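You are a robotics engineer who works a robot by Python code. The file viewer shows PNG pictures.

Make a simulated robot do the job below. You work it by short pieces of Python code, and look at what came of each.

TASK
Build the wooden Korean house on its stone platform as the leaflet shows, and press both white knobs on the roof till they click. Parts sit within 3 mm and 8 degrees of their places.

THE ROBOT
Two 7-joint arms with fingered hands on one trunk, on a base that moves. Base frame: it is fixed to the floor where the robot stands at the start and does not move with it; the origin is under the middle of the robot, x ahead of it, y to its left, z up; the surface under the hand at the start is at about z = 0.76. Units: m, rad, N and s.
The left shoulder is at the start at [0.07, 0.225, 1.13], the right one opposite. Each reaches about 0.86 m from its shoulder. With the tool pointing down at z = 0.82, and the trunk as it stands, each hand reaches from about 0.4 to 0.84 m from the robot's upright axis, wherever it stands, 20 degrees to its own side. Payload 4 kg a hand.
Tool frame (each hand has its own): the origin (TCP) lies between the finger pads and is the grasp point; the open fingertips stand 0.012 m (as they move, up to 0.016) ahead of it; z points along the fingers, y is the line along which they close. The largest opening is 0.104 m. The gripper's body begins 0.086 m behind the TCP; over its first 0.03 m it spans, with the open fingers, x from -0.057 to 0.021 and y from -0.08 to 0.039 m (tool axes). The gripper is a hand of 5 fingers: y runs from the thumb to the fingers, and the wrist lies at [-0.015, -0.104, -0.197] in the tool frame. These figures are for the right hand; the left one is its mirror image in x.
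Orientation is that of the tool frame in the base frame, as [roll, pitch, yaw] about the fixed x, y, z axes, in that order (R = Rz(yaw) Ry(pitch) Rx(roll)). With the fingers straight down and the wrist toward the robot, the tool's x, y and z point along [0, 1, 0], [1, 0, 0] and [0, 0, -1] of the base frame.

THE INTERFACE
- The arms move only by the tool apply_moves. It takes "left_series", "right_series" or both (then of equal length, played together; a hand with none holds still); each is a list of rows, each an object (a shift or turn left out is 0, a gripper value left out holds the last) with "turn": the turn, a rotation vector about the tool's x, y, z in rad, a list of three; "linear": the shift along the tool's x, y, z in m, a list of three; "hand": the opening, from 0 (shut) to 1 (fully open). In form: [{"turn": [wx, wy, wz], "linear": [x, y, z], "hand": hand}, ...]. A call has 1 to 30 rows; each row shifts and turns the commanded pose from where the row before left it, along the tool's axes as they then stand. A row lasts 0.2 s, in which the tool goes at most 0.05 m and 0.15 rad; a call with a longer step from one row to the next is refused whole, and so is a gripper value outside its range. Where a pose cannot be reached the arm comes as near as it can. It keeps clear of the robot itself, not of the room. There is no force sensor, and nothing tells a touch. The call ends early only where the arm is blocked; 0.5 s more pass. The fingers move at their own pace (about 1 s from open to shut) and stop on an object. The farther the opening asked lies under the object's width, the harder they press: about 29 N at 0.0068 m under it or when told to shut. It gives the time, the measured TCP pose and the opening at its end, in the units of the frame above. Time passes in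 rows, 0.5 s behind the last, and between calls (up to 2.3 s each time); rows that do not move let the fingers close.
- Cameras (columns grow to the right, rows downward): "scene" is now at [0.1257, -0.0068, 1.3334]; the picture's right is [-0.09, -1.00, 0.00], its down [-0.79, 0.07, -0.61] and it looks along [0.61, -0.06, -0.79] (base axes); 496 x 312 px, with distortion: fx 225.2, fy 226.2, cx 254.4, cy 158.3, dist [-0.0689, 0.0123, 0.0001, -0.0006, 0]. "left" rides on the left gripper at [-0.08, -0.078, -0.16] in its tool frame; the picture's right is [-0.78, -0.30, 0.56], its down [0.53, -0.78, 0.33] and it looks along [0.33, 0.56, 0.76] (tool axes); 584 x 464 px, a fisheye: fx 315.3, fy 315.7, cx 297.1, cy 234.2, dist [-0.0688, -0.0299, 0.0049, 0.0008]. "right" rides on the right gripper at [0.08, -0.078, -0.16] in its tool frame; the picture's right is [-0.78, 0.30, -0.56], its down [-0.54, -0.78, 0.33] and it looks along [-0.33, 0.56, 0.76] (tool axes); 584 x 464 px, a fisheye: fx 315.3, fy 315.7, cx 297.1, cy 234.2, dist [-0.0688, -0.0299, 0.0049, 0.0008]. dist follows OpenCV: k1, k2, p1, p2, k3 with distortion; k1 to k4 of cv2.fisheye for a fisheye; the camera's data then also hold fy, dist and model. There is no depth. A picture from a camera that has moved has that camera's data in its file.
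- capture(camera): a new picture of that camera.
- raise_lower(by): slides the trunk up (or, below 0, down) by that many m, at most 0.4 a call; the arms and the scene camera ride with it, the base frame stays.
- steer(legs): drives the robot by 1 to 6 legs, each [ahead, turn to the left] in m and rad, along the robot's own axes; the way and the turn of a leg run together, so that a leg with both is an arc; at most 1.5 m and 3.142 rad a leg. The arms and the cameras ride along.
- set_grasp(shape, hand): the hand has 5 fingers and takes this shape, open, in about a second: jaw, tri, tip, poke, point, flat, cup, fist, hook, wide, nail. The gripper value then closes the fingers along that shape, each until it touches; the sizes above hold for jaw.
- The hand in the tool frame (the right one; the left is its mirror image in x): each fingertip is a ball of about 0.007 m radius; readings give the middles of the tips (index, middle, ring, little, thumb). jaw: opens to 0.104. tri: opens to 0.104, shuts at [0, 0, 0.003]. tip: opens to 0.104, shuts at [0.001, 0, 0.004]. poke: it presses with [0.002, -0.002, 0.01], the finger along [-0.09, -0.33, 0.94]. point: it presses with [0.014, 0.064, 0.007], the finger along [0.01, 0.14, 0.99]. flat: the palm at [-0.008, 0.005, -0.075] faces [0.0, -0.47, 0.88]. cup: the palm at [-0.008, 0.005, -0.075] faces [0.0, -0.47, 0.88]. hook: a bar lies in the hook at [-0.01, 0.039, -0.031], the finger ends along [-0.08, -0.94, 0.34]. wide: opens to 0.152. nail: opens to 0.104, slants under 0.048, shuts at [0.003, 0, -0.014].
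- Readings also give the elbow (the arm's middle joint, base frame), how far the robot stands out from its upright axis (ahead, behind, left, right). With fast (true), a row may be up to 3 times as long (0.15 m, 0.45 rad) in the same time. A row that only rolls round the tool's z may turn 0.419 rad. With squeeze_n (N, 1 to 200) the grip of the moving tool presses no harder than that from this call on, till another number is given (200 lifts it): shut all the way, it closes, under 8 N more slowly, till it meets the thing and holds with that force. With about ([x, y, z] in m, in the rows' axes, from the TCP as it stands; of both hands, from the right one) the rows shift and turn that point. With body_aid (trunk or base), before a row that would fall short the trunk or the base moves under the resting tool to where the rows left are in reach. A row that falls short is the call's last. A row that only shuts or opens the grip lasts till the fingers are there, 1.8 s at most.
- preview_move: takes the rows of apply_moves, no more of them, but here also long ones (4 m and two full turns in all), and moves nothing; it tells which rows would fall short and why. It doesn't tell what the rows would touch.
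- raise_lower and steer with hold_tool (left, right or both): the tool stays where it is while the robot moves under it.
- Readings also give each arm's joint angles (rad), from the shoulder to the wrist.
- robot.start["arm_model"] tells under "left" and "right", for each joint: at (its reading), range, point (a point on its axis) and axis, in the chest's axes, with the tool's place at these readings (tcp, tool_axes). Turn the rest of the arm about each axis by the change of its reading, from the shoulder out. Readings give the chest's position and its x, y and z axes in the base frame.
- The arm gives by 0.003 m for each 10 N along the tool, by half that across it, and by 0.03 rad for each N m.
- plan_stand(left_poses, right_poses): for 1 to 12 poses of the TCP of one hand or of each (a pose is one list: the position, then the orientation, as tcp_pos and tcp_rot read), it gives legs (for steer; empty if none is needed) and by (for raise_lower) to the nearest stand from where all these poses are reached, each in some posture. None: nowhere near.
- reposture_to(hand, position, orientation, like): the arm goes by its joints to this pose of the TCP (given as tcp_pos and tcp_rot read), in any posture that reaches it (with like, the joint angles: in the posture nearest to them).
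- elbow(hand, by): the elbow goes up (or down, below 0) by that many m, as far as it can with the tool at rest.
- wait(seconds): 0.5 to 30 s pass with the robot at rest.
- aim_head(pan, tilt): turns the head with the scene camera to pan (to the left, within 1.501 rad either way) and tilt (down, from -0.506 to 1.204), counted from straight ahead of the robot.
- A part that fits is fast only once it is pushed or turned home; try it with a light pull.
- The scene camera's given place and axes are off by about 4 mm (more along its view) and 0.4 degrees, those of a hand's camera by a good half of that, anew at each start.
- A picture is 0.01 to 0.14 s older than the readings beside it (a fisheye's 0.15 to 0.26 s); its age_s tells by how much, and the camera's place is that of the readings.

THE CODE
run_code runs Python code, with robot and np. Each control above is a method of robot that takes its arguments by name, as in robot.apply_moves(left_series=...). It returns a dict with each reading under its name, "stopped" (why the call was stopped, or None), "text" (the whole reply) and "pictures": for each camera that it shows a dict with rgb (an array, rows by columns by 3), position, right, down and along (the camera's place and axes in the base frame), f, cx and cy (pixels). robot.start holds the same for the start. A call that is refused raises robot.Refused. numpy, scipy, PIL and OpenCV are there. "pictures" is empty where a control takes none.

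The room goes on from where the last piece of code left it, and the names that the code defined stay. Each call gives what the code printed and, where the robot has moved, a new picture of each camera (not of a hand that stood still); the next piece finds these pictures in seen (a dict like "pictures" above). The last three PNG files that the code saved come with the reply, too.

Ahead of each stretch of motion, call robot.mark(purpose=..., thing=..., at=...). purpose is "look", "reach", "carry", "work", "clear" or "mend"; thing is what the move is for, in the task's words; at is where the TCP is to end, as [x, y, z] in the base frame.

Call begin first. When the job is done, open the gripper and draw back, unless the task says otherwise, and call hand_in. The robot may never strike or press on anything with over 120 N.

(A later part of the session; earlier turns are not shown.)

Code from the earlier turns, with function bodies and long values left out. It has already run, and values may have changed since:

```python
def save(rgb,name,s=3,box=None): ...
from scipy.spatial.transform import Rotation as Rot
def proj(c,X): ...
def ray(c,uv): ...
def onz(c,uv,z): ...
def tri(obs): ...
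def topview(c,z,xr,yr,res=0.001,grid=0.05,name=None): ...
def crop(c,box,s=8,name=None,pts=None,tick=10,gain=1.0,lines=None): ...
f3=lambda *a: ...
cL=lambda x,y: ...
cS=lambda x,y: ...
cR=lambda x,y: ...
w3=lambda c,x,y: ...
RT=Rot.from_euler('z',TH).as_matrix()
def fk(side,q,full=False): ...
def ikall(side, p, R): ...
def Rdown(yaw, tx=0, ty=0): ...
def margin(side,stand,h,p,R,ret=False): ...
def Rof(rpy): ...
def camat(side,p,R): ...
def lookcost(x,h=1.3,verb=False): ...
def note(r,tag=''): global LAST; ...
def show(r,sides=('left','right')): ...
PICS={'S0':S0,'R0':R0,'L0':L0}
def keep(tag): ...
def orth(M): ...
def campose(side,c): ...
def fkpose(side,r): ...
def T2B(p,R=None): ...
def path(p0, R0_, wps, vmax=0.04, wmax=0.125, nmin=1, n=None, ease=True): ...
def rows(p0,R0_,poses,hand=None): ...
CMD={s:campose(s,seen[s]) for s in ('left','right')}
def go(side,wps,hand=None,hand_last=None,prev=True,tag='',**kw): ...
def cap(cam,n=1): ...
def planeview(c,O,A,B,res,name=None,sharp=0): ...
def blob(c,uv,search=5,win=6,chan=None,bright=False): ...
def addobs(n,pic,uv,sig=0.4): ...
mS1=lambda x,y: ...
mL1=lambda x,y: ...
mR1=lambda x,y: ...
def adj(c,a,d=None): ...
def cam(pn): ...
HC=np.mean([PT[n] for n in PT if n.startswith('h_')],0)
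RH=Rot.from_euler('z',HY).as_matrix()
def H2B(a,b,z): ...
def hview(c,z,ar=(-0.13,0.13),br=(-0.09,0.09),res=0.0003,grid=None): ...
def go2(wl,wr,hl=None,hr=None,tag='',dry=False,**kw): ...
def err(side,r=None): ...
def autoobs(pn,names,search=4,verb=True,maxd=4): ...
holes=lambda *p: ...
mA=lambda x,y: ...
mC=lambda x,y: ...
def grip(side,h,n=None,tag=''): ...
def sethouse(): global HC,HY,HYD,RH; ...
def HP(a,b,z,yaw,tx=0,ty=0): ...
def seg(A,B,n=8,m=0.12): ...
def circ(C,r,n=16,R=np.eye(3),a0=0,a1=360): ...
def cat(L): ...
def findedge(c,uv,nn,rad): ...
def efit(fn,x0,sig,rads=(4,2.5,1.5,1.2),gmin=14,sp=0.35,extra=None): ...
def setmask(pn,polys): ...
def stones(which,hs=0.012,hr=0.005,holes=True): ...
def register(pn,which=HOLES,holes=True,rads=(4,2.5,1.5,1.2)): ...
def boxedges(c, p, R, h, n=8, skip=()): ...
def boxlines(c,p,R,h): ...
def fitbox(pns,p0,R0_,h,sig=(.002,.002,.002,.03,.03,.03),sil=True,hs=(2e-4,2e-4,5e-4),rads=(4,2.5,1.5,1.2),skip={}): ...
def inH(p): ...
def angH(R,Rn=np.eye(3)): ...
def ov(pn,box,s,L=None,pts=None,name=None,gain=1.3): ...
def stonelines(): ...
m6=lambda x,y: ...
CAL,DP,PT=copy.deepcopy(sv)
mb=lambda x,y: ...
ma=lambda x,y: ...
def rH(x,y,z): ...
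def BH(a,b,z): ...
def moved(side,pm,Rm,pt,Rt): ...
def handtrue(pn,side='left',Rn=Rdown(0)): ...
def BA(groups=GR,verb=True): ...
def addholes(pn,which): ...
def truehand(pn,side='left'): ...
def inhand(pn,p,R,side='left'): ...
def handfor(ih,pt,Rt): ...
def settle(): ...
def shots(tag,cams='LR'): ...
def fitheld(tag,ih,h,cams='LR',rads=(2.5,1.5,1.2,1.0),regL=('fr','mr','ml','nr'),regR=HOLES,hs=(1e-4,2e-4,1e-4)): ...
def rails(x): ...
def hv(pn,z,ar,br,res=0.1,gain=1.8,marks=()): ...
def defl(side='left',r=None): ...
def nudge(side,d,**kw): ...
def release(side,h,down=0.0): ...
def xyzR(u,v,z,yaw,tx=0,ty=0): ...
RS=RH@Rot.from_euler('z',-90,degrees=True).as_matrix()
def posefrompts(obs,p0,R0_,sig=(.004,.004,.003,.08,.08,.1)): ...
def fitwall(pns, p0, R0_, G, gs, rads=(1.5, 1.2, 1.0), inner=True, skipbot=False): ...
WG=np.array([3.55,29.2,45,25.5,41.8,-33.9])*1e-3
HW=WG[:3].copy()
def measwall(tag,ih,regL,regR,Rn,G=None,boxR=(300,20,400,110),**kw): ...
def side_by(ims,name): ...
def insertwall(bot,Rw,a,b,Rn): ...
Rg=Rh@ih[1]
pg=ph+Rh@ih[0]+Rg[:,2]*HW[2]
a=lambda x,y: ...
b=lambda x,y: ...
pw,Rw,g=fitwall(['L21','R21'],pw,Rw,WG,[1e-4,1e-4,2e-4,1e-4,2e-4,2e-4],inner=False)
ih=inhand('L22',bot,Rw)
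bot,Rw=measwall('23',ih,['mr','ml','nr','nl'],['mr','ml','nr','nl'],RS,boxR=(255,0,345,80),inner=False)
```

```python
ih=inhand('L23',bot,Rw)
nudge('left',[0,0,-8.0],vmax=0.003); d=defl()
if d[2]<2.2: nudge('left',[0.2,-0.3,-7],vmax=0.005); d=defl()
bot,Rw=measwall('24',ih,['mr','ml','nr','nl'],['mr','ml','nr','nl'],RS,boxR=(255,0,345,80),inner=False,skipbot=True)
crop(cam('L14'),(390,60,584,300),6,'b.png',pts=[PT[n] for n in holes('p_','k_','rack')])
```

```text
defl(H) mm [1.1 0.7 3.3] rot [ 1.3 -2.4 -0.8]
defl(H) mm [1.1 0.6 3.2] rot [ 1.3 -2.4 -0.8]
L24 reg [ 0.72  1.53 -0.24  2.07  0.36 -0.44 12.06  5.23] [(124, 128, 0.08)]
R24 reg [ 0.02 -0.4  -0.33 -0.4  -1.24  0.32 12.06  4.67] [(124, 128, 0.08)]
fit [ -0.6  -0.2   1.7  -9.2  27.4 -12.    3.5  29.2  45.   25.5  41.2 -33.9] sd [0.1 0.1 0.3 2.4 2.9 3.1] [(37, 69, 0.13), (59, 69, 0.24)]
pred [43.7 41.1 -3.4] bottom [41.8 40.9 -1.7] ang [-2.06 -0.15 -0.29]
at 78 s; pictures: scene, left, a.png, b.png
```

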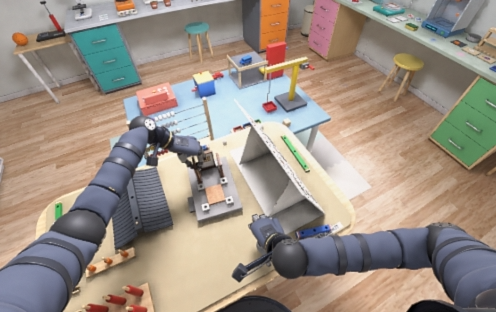

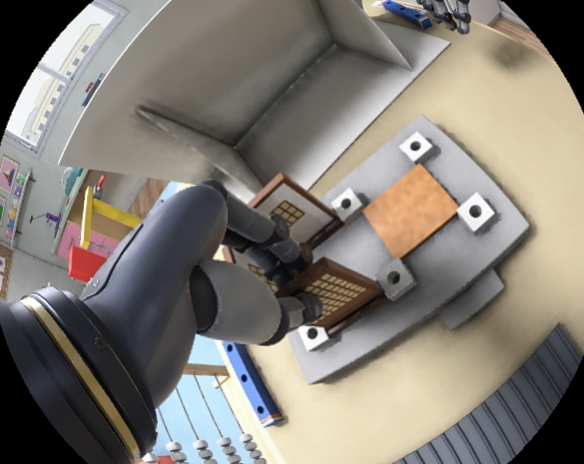

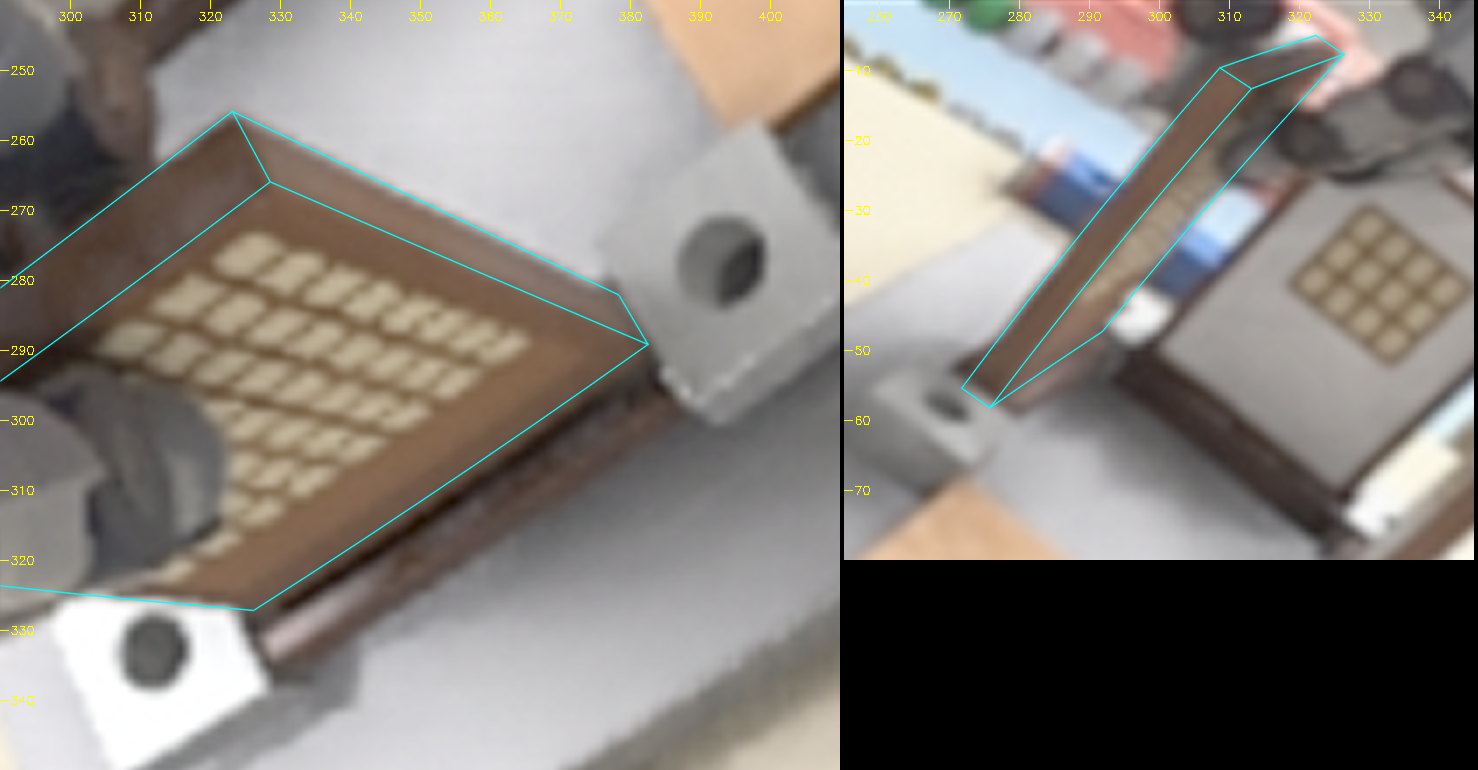

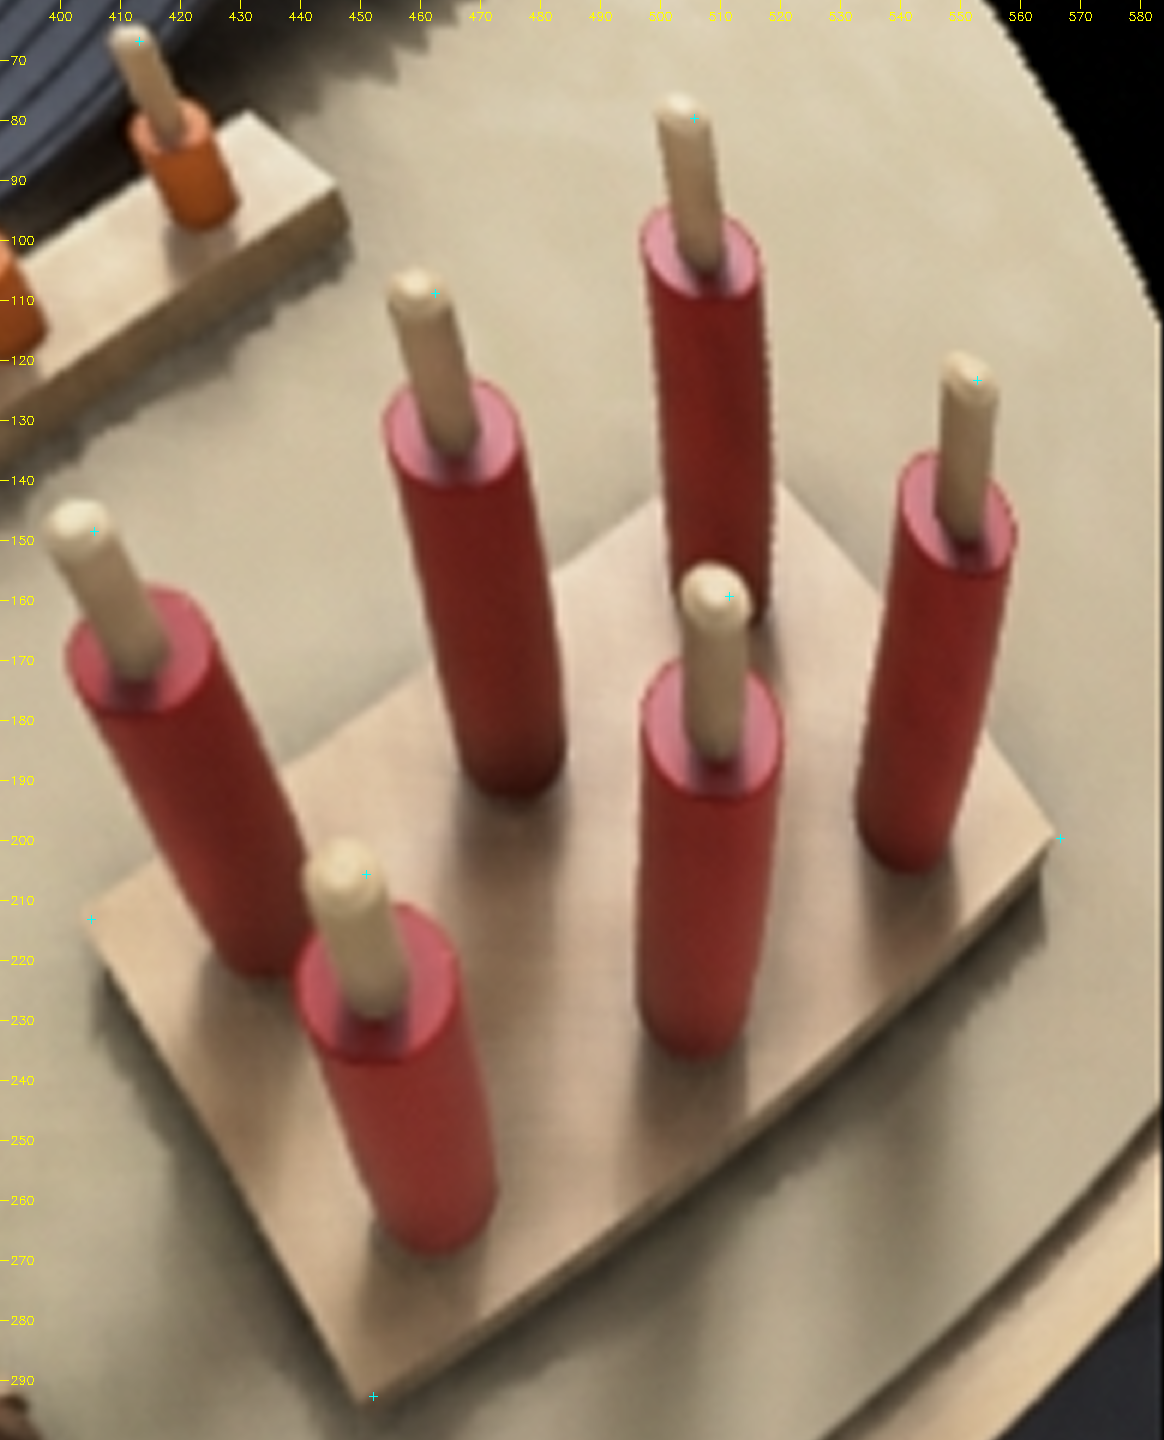

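```python
robot.mark(purpose='mend',thing='door wall',at=list(H2B(0.0425,0.0425,0.872)))
p,R=CMD['left']; d=RH@np.array([0.0003,0.0016,0])
go('left',[(p+[0,0,0.006]+d*0.4,R),(p+[0,0,0.0055]+d,R),(p+[0,0,-0.001]+d,R)],vmax=0.004,prev=False); d=defl()
if d[2]<2.0:
    robot.mark(purpose='carry',thing='door wall',at=list(H2B(0.0425,0.0425,0.872)))
    nudge('left',[0,0,-6],vmax=0.005); d=defl()
bot,Rw=measwall('25',ih,['mr','ml','nr','nl'],['mr','ml','nr','nl'],RS,boxR=(255,0,345,80),inner=False,skipbot=True)
```

```text
defl(H) mm [1.  2.1 3.3] rot [ 1.3 -2.4  1.2]
defl(H) mm [0.9 1.7 3.6] rot [ 1.3 -2.4  1.2]
L25 reg [ 1.34  0.61 -0.69  1.64  0.47  1.23 12.06  5.23] [(124, 128, 0.08)]
R25 reg [-0.15 -0.65 -0.05 -0.37 -0.93  0.93 12.08  4.68] [(125, 128, 0.08)]
fit [ -0.6  -0.6   1.4 -31.1  24.8  -9.6   3.6  29.2  45.   25.5  41.2 -33.9] sd [0.1 0.1 0.3 2.4 2.8 3.1] [(37, 69, 0.11), (49, 69, 0.21)]
pred [43.5 42.9 -3.3] bottom [41.5 41.3 -1.9] ang [-3.25 -0.03 -0.12]
at 79 s; pictures: scene, a.png
```

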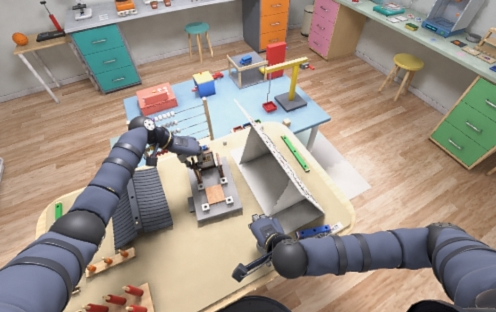

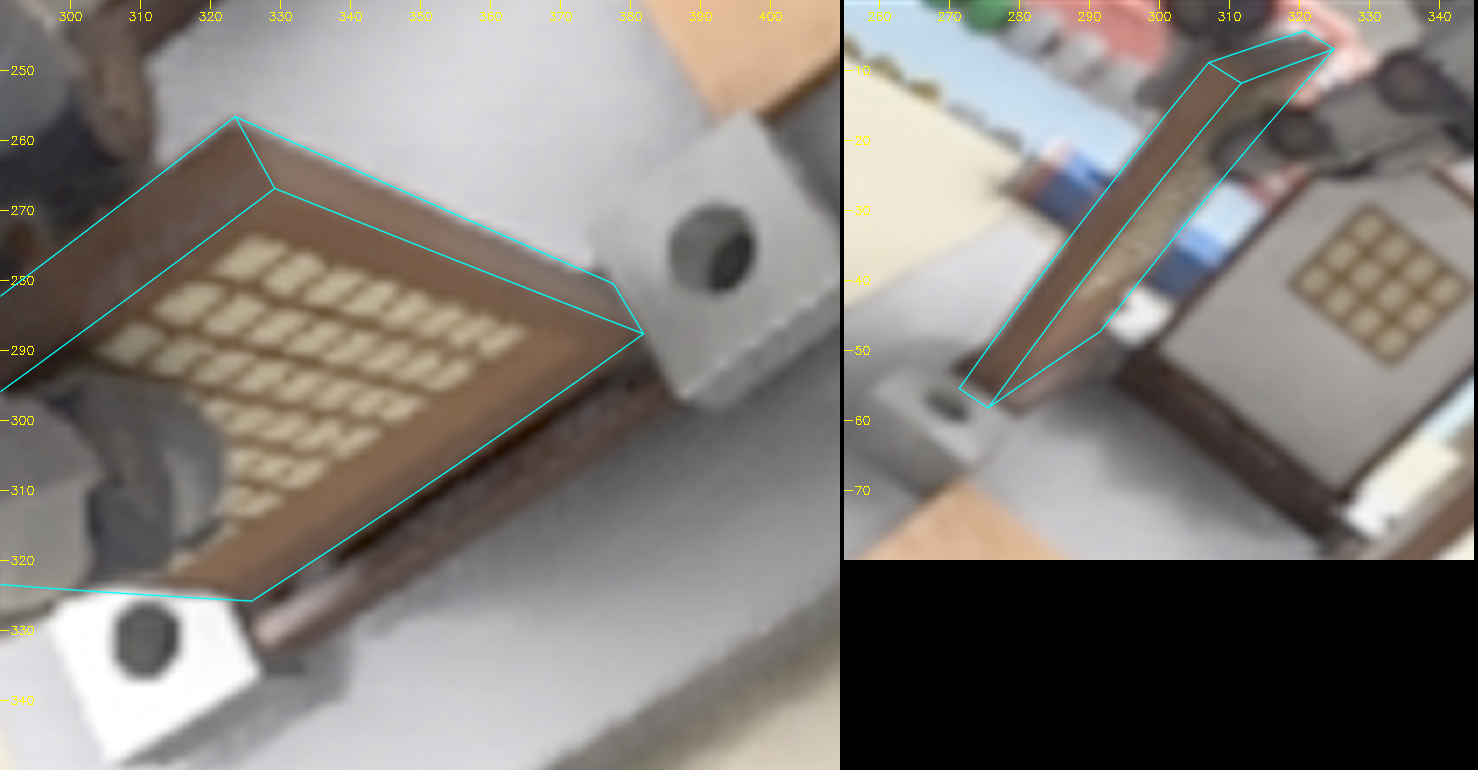

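```python
p,R=CMD['left']; d=RH@np.array([0.0005,0.0003,0])
go('left',[(p+[0,0,0.013]+d,R),(p+[0,0,0.008]+d,R)],vmax=0.004,prev=False)
bot,Rw=measwall('26',ih,['mr','ml','nr','nl'],['mr','ml','nr','nl'],RS,boxR=(255,0,345,80),inner=False,rads=(2.5,1.5,1.2,1.0)); handtrue('L26',Rn=Rdown(-90))
```

```text
defl(H) mm [-0.5 -0.3 -0.3] rot [ 3.3 -1.6 -0.8]
L26 reg [ 0.33  0.21 -1.14  2.34  0.94  0.87 12.03  5.24] [(127, 128, 0.09)]
R26 reg [-0.14 -0.42  0.12 -0.92 -0.67  0.59 12.1   4.74] [(126, 128, 0.08)]
fit [ -0.6  -0.4   0.8  -9.7  27.2 -21.2   3.5  29.2  45.3  25.5  41.2 -33.9] sd [0.1 0.1 0.2 1.8 2.5 3. ] [(45, 81, 0.23), (68, 81, 0.14)]
pred [42.7 42.5  0.9] bottom [40.7 42.   1.3] ang [-1.95 -0.12 -0.84]
L26 place [38.6 44.9 79.6] [-0.01 -1.48 -4.88] true [39.  45.5 78.3] [ 0.13 -1.45 -4.83] cmd [40.  45.  79.2] [-0.11 -1.47 -4.87]
at 82 s; pictures: scene, left, a.png
```

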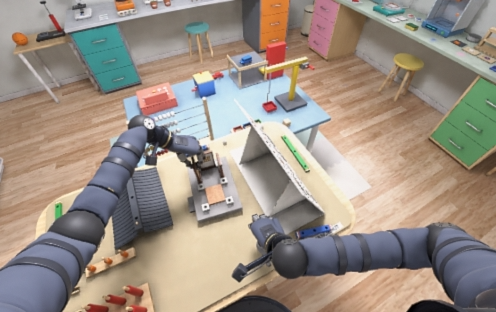

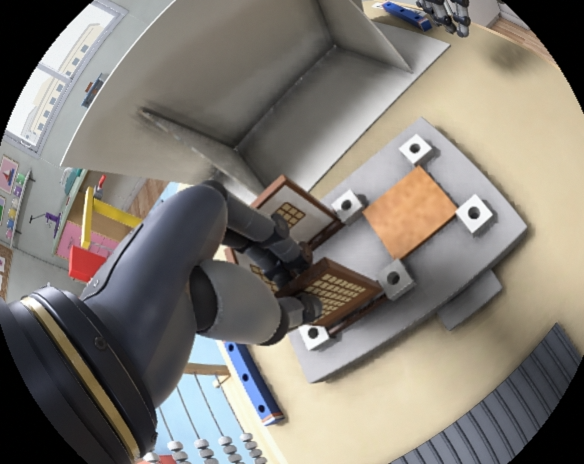

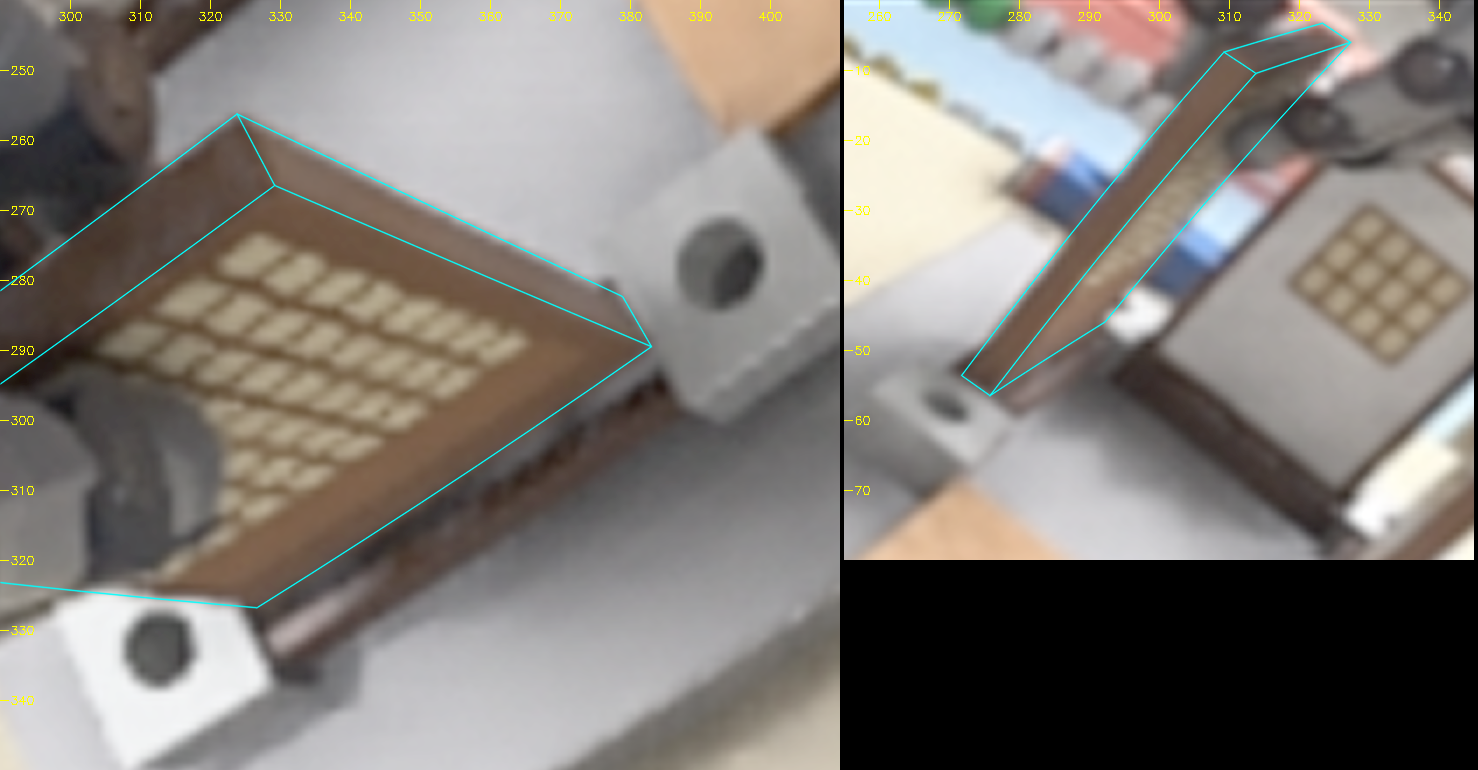

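```python
ih=inhand('L26',bot,Rw)
Rt=Rot.from_euler('z',0.8,degrees=True).as_matrix()@Rw
go('left',[moved('left',bot,Rw,BH(42.6,42.7,1.5),Rt),moved('left',bot,Rw,BH(42.6,42.7,-0.8),Rt)],vmax=0.0015,wmax=0.02,prev=False)
bot,Rw=measwall('27',ih,['mr','ml','nr','nl'],['mr','ml','nr','nl'],RS,boxR=(255,0,345,80),inner=False); handtrue('L27',Rn=Rdown(-90))
```

```text
defl(H) mm [ 0.9  1.1 -0.9] rot [ 1.4 -1.4 -3.8]
L27 reg [-3.000e-01  2.000e-01 -6.400e-01  1.130e+00  6.700e-01 -1.000e-02
  1.206e+01  5.210e+00] [(126, 128, 0.09)]
R27 reg [-0.19 -0.49  0.04 -0.7  -0.77  0.72 12.07  4.72] [(127, 128, 0.1)]
fit [  0.1  -0.    0.4   2.   -1.4   0.7   3.6  29.2  45.2  25.5  41.2 -33.9] sd [0.1 0.1 0.2 2.  2.6 3.3] [(46, 81, 0.27), (65, 81, 0.23)]
pred [43.1 43.8 -1.2] bottom [43.3 43.8 -1. ] ang [-1.88 -0.12 -0.32]
L27 place [41.9 46.9 76.5] [ 0.03 -1.36 -4.35] true [41.5 47.3 75.7] [ 0.11 -1.34 -4.35] cmd [41.9 45.7 77.1] [-0.1  -1.47 -4.07]
at 83 s; pictures: scene, a.png
```

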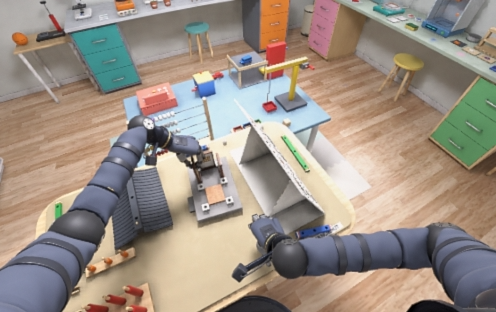

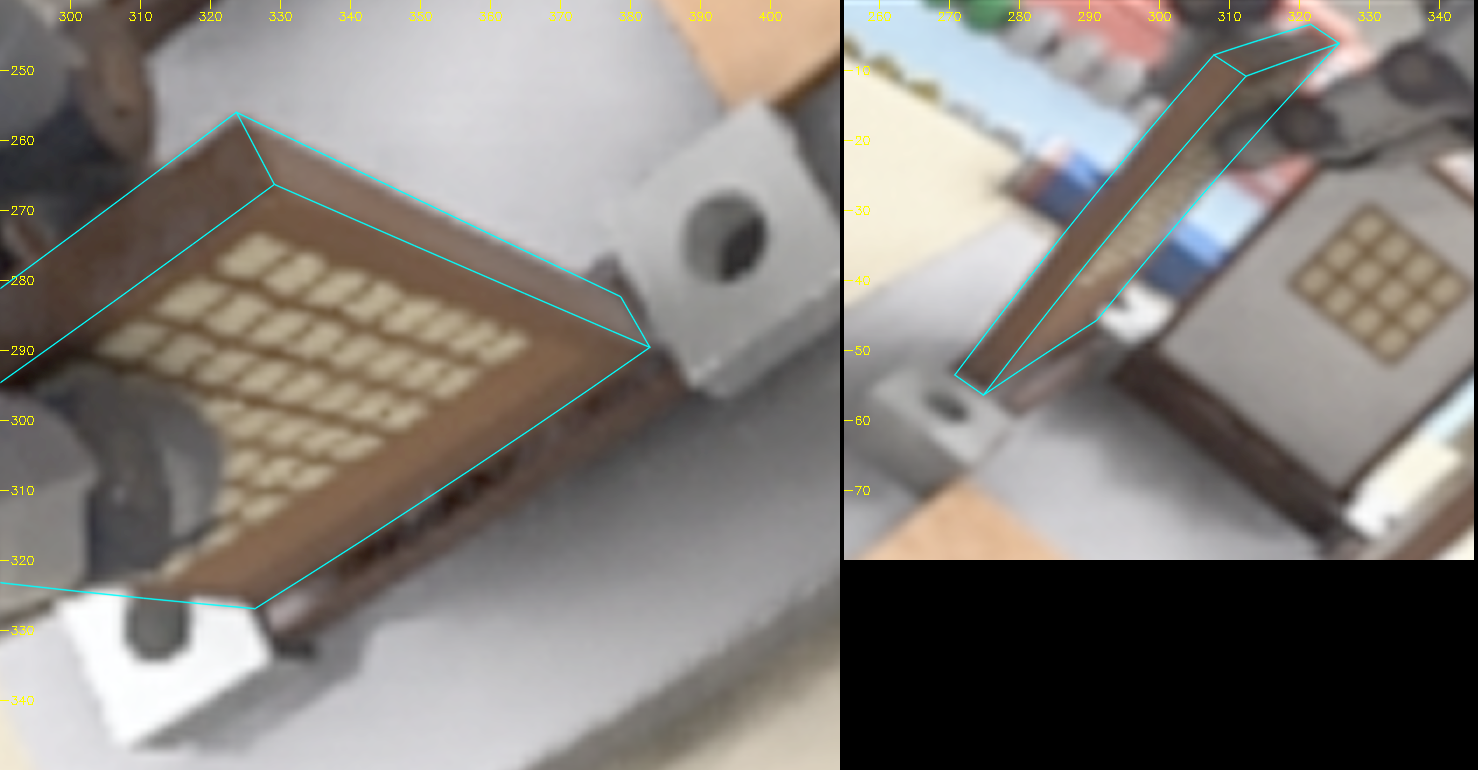

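```python
robot.mark(purpose='carry',thing='door wall',at=list(H2B(0.0425,0.0425,0.872)))
ih=inhand('L27',bot,Rw)
p,R=CMD['left']; d=RH@np.array([-0.0003,-0.0007,0])
go('left',[(p+[0,0,-0.0005]+d,R),(p+[0,0,-0.0058]+d,R)],vmax=0.002,prev=False); d=defl()
if d[2]<1.8: nudge('left',[0,-0.8,-6.5],vmax=0.005); d=defl()
bot,Rw=measwall('28',ih,['mr','ml','nr','nl'],['mr','ml','nr','nl'],RS,boxR=(255,0,345,80),inner=False,skipbot=True); handtrue('L28',Rn=Rdown(-90))
```

```text
defl(H) mm [ 1.6  1.2 -0.6] rot [ 4.6  2.3 -4.7]
defl(H) mm [1.2 1.1 0. ] rot [ 1.4 -1.4 -3.8]
defl(H) mm [1.2 1.1 0.1] rot [ 1.4 -1.4 -3.8]
L28 reg [-0.02  0.38 -0.5   1.76  1.15 -1.23 12.06  5.2 ] [(125, 128, 0.08)]
R28 reg [-0.11 -0.55  0.12 -0.49 -0.58  0.75 12.1   4.69] [(126, 128, 0.09)]
fit [ -0.1  -0.4   0.7  -8.    0.5  13.2   3.6  29.2  45.   25.5  41.2 -33.9] sd [0.1 0.1 0.3 2.8 3.1 3.5] [(38, 69, 0.18), (47, 69, 0.13)]
pred [ 43.6  42.7 -13. ] bottom [ 43.4  42.1 -12.3] ang [-2.35 -0.08  0.46]
L28 place [41.9 45.7 64.4] [-0.04 -1.46 -4.26] true [41.7 46.3 63.7] [ 0.07 -1.41 -4.34] cmd [41.6 44.2 64.8] [-0.1  -1.47 -4.07]
at 86 s; pictures: scene, left, a.png
```

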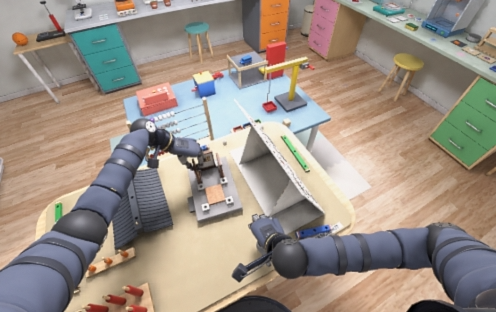

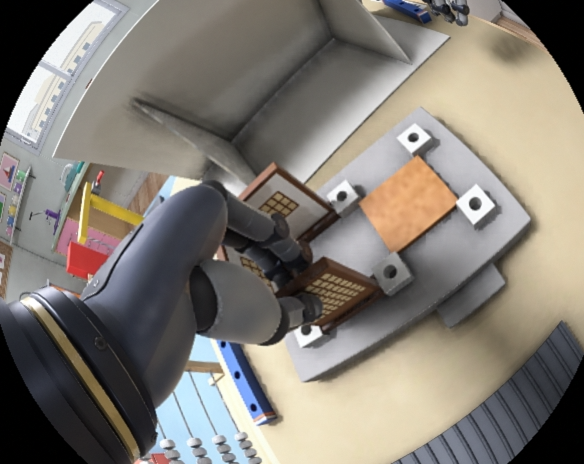

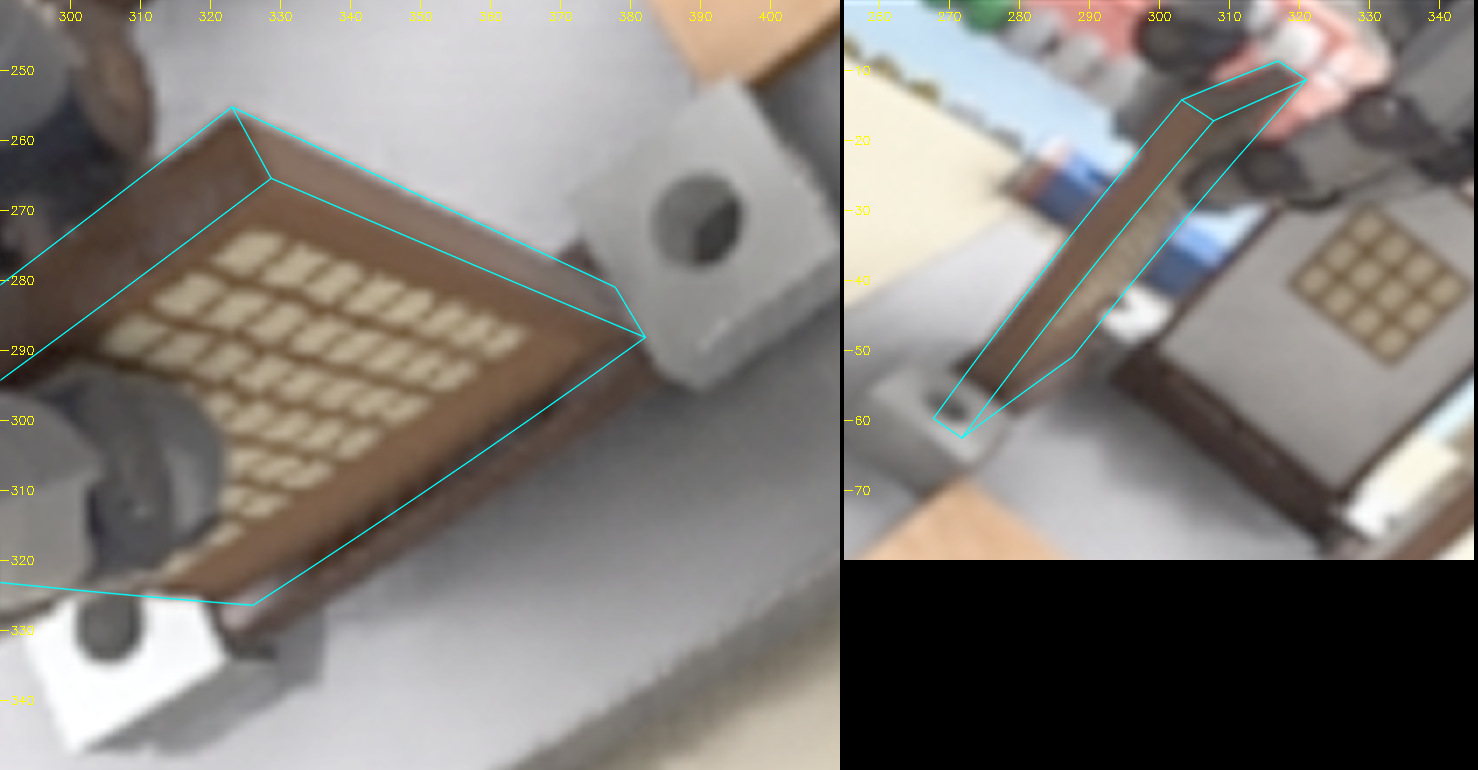

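```python
m14=lambda x,y:np.array([390+x/6,60+y/6])
for n,xy in {'p_fl':(80,530),'p_fm':(418,294),'p_fr':(683,113),'p_nl':(346,876),'p_nm':(716,597),'p_nr':(969,378),'k_r':(131,44),'rack_nl':(363,1408),'rack_nr':(1057,832),'rack_fl':(80,915)}.items(): addobs(n,'L14',m14(*xy),0.6)
autoobs('L14',holes('g1','g2','b1','r_'))
addholes('L15',['mr','ml','nr','nl']); addholes('L21',['mr','ml','nr','nl']); addholes('L12',['fr','mr','ml'])
autoobs('L15',['b2_l','b2_m','b3_m','b3_l']); autoobs('L21',['b2_l','b2_m']); autoobs('L12',['b2_r','b2_m'])
HCold=HC.copy(); BA(); sethouse(); print(RH.T@(HC-HCold))
for n in holes('p_','k_','rack'): print(n,np.round(RT.T@PT[n],4))
def cylsil(c,A,B,r,n=8,m=0.1):
    d=(B-A)/np.linalg.norm(B-A); v=c['position']-A; v=v-(v@d)*d; D=np.linalg.norm(v); v/=D; w=np.cross(d,v); s=r/D
    return [seg(A+r*(s*v+k*np.sqrt(1-s*s)*w),B+r*(s*v+k*np.sqrt(1-s*s)*w),n,m) for k in (-1,1)]
def frame(c,A,d):
    v=c['position']-A; v=v-(v@d)*d; v/=np.linalg.norm(v); return np.c_[v,np.cross(d,v),d]
def ballsil(c,C,r,up,n=7,half=75):
    v=c['position']-C; v/=np.linalg.norm(v); x=up-(up@v)*v; x/=np.linalg.norm(x); return circ(C,r,n,np.c_[x,np.cross(v,x),v],-half,half)
def pinmodel(c,B,d,G,low=True,top=True):
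    # B: centre of body bottom; G: body r, body length, peg r, top peg length, low peg length
    rb,L,rp,lt,ll=G; T=B+d*L; F=frame(c,B,d)
    S=cylsil(c,B,T,rb,max(4,int(L/0.005)))+[circ(B,rb,7,F,-65,65)]
    if top: S+=[circ(T,rb,7,F,-70,70),circ(T,rb,3,F,95,130),circ(T,rb,3,F,-130,-95)]+cylsil(c,T+d*0.010,T+d*(lt-rp),rp,4)+[ballsil(c,T+d*(lt-rp),rp,d)]
    if low: S+=[ballsil(c,B-d*(ll-rp),rp,-d,5,60)]
    return S
def fitrack(pn,names,G,z0):
    c=cam(pn); xy=np.array([PT[n][:2] for n in names])
    def fn(x):
        return [(c,)+cat(sum([pinmodel(c,np.r_[xy[i]+x[5+2*i:7+2*i],x[4]],np.array([0,0,1.]),[x[0],x[1],x[2],x[3],0],low=False) for i in range(len(names))],[]))]
    x,sd,info=efit(fn,np.r_[G,z0,np.zeros(2*len(names))],np.r_[.001,.004,.001,.004,.001,[.0007]*(2*len(names))],(3,2,1.5,1.2)); print(np.round(x*1e3,1),np.round(sd[:5]*1e3,1),info)
    return x,fn
PN=['p_fl','p_fm','p_fr','p_nl','p_nm','p_nr']
x,fn=fitrack('L14',PN,[0.009,0.078,0.004,0.028],0.780)
c,X,_=fn(x)[0]; crop(c,(390,60,584,300),6,'a.png',pts=X)
```

```text
L14 {'r_n': [-1.1, -0.2], 'g1_n': [-1.5, 0.3], 'g1_m': [-1.3, 0.2], 'g1_f': [-1.1, 0.1], 'g2_n': [-1.0, -0.1], 'g2_m': [-0.9, -0.1], 'g2_f': [-1.0, 0.2], 'b1_m': [-1.1, 0.1], 'b1_n': [-1.2, 0.0], 'b1_f': [-1.2, -0.0]}
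L15 {'b2_m': [0.1, 0.2], 'b3_m': [-0.2, 0.4], 'b3_l': [-0.2, 0.3]}
L21 {'b2_l': [0.5, -0.2], 'b2_m': [0.2, 0.0]}
L12 {'b2_r': [0.0, 0.1], 'b2_m': [-0.3, 0.3]}
cost 48.73336162457307 459
S [ 0.  -1.   7.  -0.6  5.6 -0.9]
L [ 0.6 -0.4  1.   2.   1.5  2.8]
R [ 0.5  1.4 -3.4 -1.1  0.1  1.3]
L0 [-0.2  1.   0.3  0.3 -0.3  0. ] rms 0.42 []
L1 [-0.5  0.5 -1.4 -0.1  1.7 -1.1] rms 0.41 []
L12 [ 1.   0.2  0.3  0.1 -0.5  0. ] rms 0.18 []
L14 [-0.1 -0.8 -0.4 -0.2  0.2  0.1] rms 0.37 []
L15 [ 0.3  0.4 -0.7  0.   0.1 -0.1] rms 0.20 []
L21 [-0.3 -0.4  0.3 -0.1  0.1  0. ] rms 0.15 []
L3 [ 0.4 -0.3  0.3  0.1 -0.   0.5] rms 0.27 []
L6 [ 0.6 -1.4  7.3  0.2  0.8  0.5] rms 0.27 []
L8 [-0.2 -0.3  0.2 -0.1  0.1 -0.1] rms 0.13 []
R0 [-0.4 -0.5  0.1 -0.1 -0.2 -0.8] rms 0.41 []
R1 [ 0.2 -0.1  0.1 -0.5  0.6  2.6] rms 0.33 []
R2 [-0.1  1.3  0.2  0.6  0.2 -0.8] rms 0.23 []
R3 [1.5 1.  1.7 0.3 0.  0.6] rms 0.31 []
R8 [-0.3  0.2 -0.2  0.1  0.2  0.1] rms 0.12 []
S0 [ 0.  -0.1  0.3 -0.3 -0.1  0. ] rms 0.39 []
S1 [ 0.4  0.5 -1.3  0.6  0.3 -0.3] rms 0.49 []
house [ 0.6912 -0.4262  0.8083] -8.852143021280822 scale 0.9999087889117542
[-0.00101829 -0.0002125   0.00059526]
p_fr [ 0.4535 -0.1065  0.8863]
p_fm [ 0.4535 -0.0564  0.8863]
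p_fl [ 0.4532 -0.0059  0.8864]
p_nr [ 0.4035 -0.1063  0.8864]
p_nm [ 0.4034 -0.0564  0.8863]
p_nl [ 0.4034 -0.0063  0.8864]
k_r [ 0.584  -0.0861  0.8269]
k_m [ 0.5839 -0.0365  0.8267]
k_l [0.5839 0.0136 0.8267]
rack_nl [0.383  0.0187 0.7807]
rack_fl [0.4727 0.0191 0.7814]
rack_nr [ 0.3828 -0.1311  0.7813]
Traceback (most recent call last):
  File "code50", line 27, in fitrack
    x,sd,info=efit(fn,np.r_[G,z0,np.zeros(2*len(names))],np.r_[.001,.004,.001,.004,.001,[.0007]*(2*len(names))],(3,2,1.5,1.2)); print(np.round(x*1e3,1),np.round(sd[:5]*1e3,1),info)
              ~~~~^^^^^^^^^^^^^^^^^^^^^^^^^^^^^^^^^^^^^^^^^^^^^^^^^^^^^^^^^^^^^^^^^^^^^^^^^^^^^^^^^^^^^^^^^^^^^^^^^^^^^^^^^^^^
  File "code20", line 36, in efit
    o=least_squares(res,x,x_scale=np.minimum(sig,1e-2),max_nfev=12); x=o.x
  File "code20", line 34, in res
    r=np.concatenate(rr(x)); r=np.sign(r)*cc*np.sqrt(np.log1p((r/cc)**2))/sp
                     ~~^^^
  File "code20", line 31, in rr
    def rr(x): return [((proj(c,X)-e)*nn).sum(1)[ok] for (c,X,Tn),(e,nn,ok) in zip(fn(x),data)]
                         ~~~~~~~~~^~
ValueError: operands could not be broadcast together with shapes (402,2) (390,2)
at 86 s; pictures: none, as the robot has not moved
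```

```python
def pinmodel(c,B,d,G,low=True,top=True,nb=14):
    rb,L,rp,lt,ll=G; T=B+d*L; F=frame(c,B,d)
    S=cylsil(c,B,T,rb,nb)+[circ(B,rb,7,F,-65,65)]
    if top: S+=[circ(T,rb,7,F,-70,70),circ(T,rb,3,F,95,130),circ(T,rb,3,F,-130,-95)]+cylsil(c,T+d*0.010,T+d*(lt-rp),rp,4)+[ballsil(c,T+d*(lt-rp),rp,d)]
    if low: S+=[ballsil(c,B-d*(ll-rp),rp,-d,5,60)]
    return S
x,fn=fitrack('L14',PN,[0.009,0.078,0.004,0.028],0.781)
c,X,_=fn(x)[0]; crop(c,(390,60,584,300),6,'a.png',pts=X)
for i,n in enumerate(PN): print(n,np.round(RT.T@np.r_[PT[n][:2]+x[5+2*i:7+2*i],0],4))
```

```text
[ 9.600e+00  8.030e+01  3.900e+00  2.790e+01  7.808e+02  4.000e-01
  3.000e-01 -2.000e-01  4.000e-01  1.000e-01  3.000e-01 -0.000e+00
  6.000e-01 -1.000e-01  3.000e-01 -3.000e-01 -0.000e+00] [0.  0.3 0.  0.2 0.5] [(361, 378, 0.23)]
p_fl [ 0.4536 -0.0057  0.    ]
p_fm [ 0.4535 -0.0559  0.    ]
p_fr [ 0.4536 -0.1063  0.    ]
p_nl [ 0.4036 -0.0057  0.    ]
p_nm [ 0.4035 -0.0561  0.    ]
p_nr [ 0.4033 -0.1063  0.    ]
at 86 s; pictures: a.png
```

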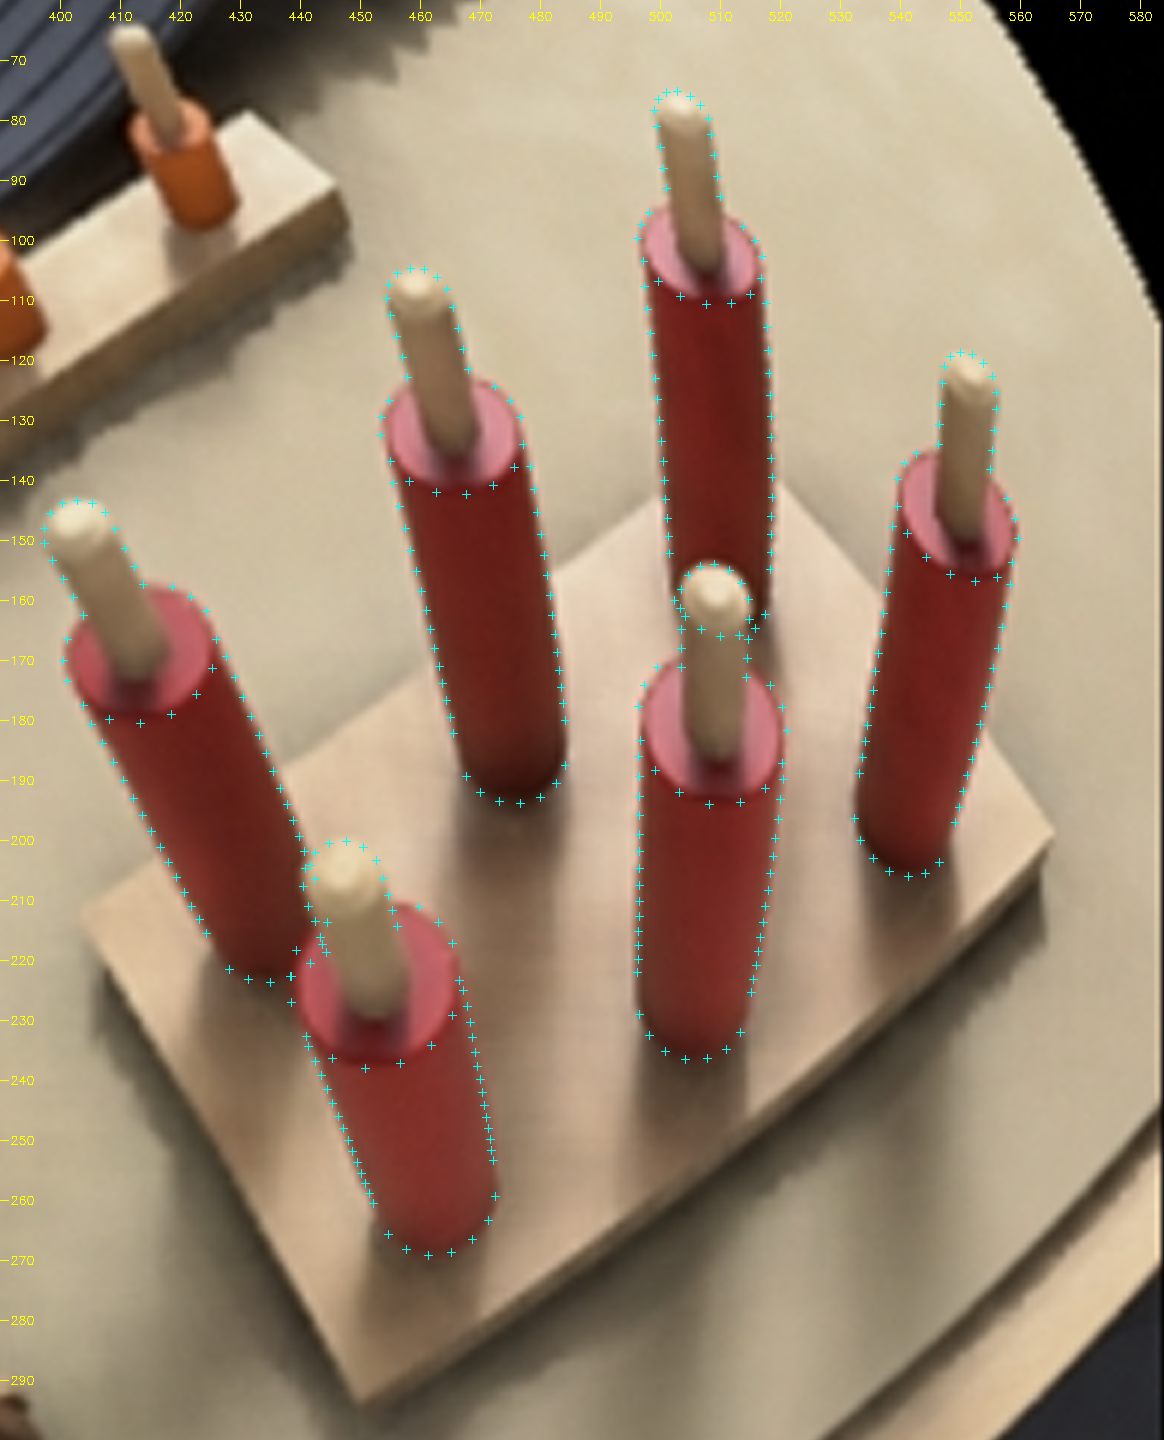

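```python
PG=[0.0095,0.080,0.0039,0.028,0.012]
PXY={n:np.r_[PT[n][:2]+x[5+2*i:7+2*i],0] for i,n in enumerate(PN)}
robot.mark(purpose='clear',thing='door wall',at=list(H2B(0.0425,0.0425,0.92)))
p,R=CMD['left']; p2=p+RH@np.array([0,-0.002,-0.0017])
note(robot.apply_moves(left_series=rows(p,R,[(p2,R)])+[{'hand':0.22}])); CMD['left']=(p2,R)
def pickpillar(n,first,h0=0.22,yaw=-45):
    pg=PXY[n]+[0,0,0.856]; Rg=RT@Rdown(yaw)
    wp=first+[(pg+[0,0,0.085],Rg),(pg+[0,0,0.05],Rg),(pg+[0,0,0.02],Rg)]
    robot.mark(purpose='reach',thing='red pillar',at=list(pg))
    ps=path(*CMD['left'],wp); ps+= [(pg+[0,0,0.006],Rg),(pg,Rg)]
    rw=rows(*CMD['left'],ps,[h0,h0]+[0.33]*(len(ps)-2))
    pv=robot.preview_move(left_series=rw)
    if 'every row is in reach' not in pv['text']: print(pv['text']); return None
    r=note(robot.apply_moves(left_series=rw)); CMD['left']=ps[-1]; show(r,['left']); d=defl()
    if r['stopped'] or np.abs(d).max()>3.5: return None
    return grip('left',0,10)
p,R=CMD['left']
r=pickpillar('p_fr',[(p+[0,0,0.05],R),xyzR(0.6,-0.24,0.955,-70)])
PICS['L29']=cap('left'); crop(PICS['L29'],(240,190,440,400),5,'a.png',gain=1.4)
```

```text
left [0.4614, 0.0623, 0.8551] T [ 0.4538 -0.104   0.8551] [3.14, -0.002, 1.139] 0.0324 q [-0.92, 0.464, 0.309, 2.241, 0.822, -0.778, -0.482] elb [0.118 0.104 1.128]
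t 92.2 [0.2128, -0.2422, -0.026] [0.2157, -0.2454, 1.3207]
defl(H) mm [ 0.7  2.1 -1.1] rot [ 0.7 -2.5 -5.9]
open 0.0101 [[-0.0093, 0.0111, 0.005], [0.0092, 0.0092, 0.004], [0.0247, -0.0072, -0.0566], [0.0355, -0.0081, -0.0618], [-0.0005, -0.0161, 0.0027]]
at 94 s; pictures: scene, left, a.png
```

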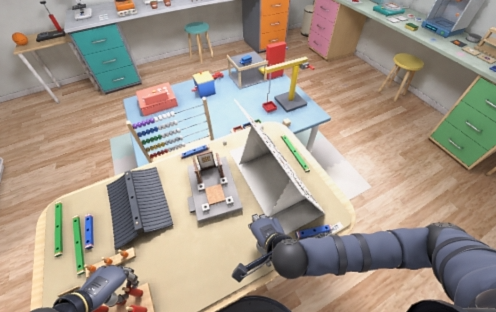

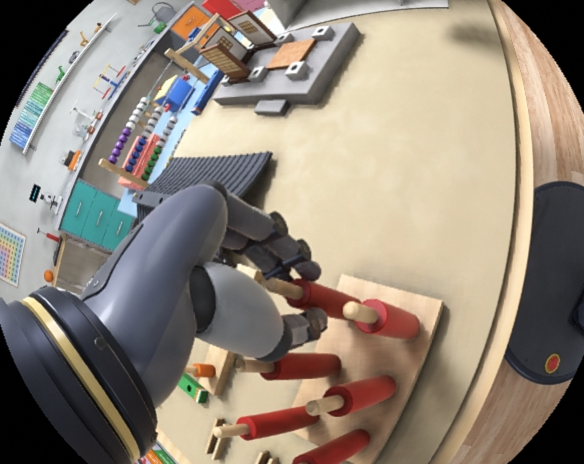

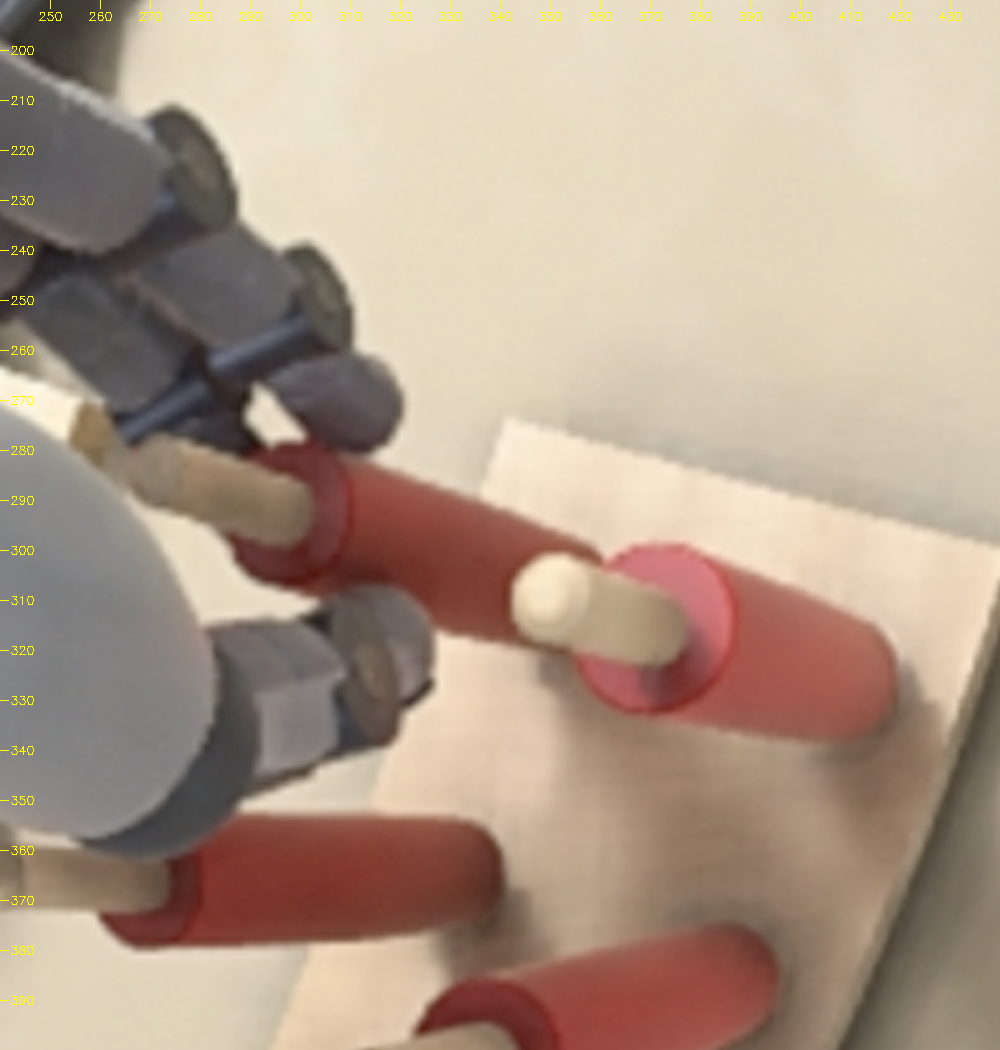

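```python
p,R=CMD['left']
wp=[(p+[0,0,0.035],R),xyzR(0.50,-0.16,0.95,-46),xyzR(0.66,-0.36,1.0,-50),HP(0.088,-0.046,0.995,-45),HP(0.091,-0.0485,0.96,-45),HP(0.091,-0.0485,0.906,-45)]
robot.mark(purpose='carry',thing='red pillar',at=list(H2B(0.085,-0.0425,0.884)))
r=go('left',wp); show(r,['left']); print(r['left_fingertips'])
shots('30'); defl()
register('L30',['mr','ml','nr','nl']); register('R30',['mr','ml','nr','nl'])
ph,Rh=truehand('L30'); B=ph+Rh@np.array([0,-0.001,0.075]); d=-Rh[:,2]
side_by([crop(cam('L30'),(255,240,420,370),6,pts=cat(pinmodel(cam('L30'),B,d,PG))[0],gain=1.5),crop(cam('R30'),(310,10,410,110),8,pts=cat(pinmodel(cam('R30'),B,d,PG))[0],gain=1.5)],'a.png')
```

```text
left [0.8966, -0.1859, 0.9071] T [ 0.7739 -0.4895  0.9071] [3.141, 0.002, 0.991] 0.0002 q [0.771, 0.134, -0.585, 1.018, 0.593, -1.011, -0.178] elb [ 0.501 -0.183  1.098]
t 97.6 [0.2128, -0.2422, -0.024] [0.2157, -0.2458, 1.3209]
[[-0.0075, 0.0026, 0.0039], [0.0098, 0.0016, 0.0032], [0.025, -0.0043, -0.0656], [0.037, -0.0055, -0.0701], [0.0011, -0.0039, 0.0031]]
defl(H) mm [ 0.7 -1.5  0.7] rot [-3.2 -0.4  0.6]
L30 reg [ 0.61  0.84 -0.14  0.48 -0.04 -1.53 12.    5.33] [(115, 128, 0.07)]
R30 reg [-0.79 -0.06  0.43 -0.74 -0.64 -0.56 12.16  4.74] [(124, 128, 0.07)]
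at 98 s; pictures: scene, left, a.png
```

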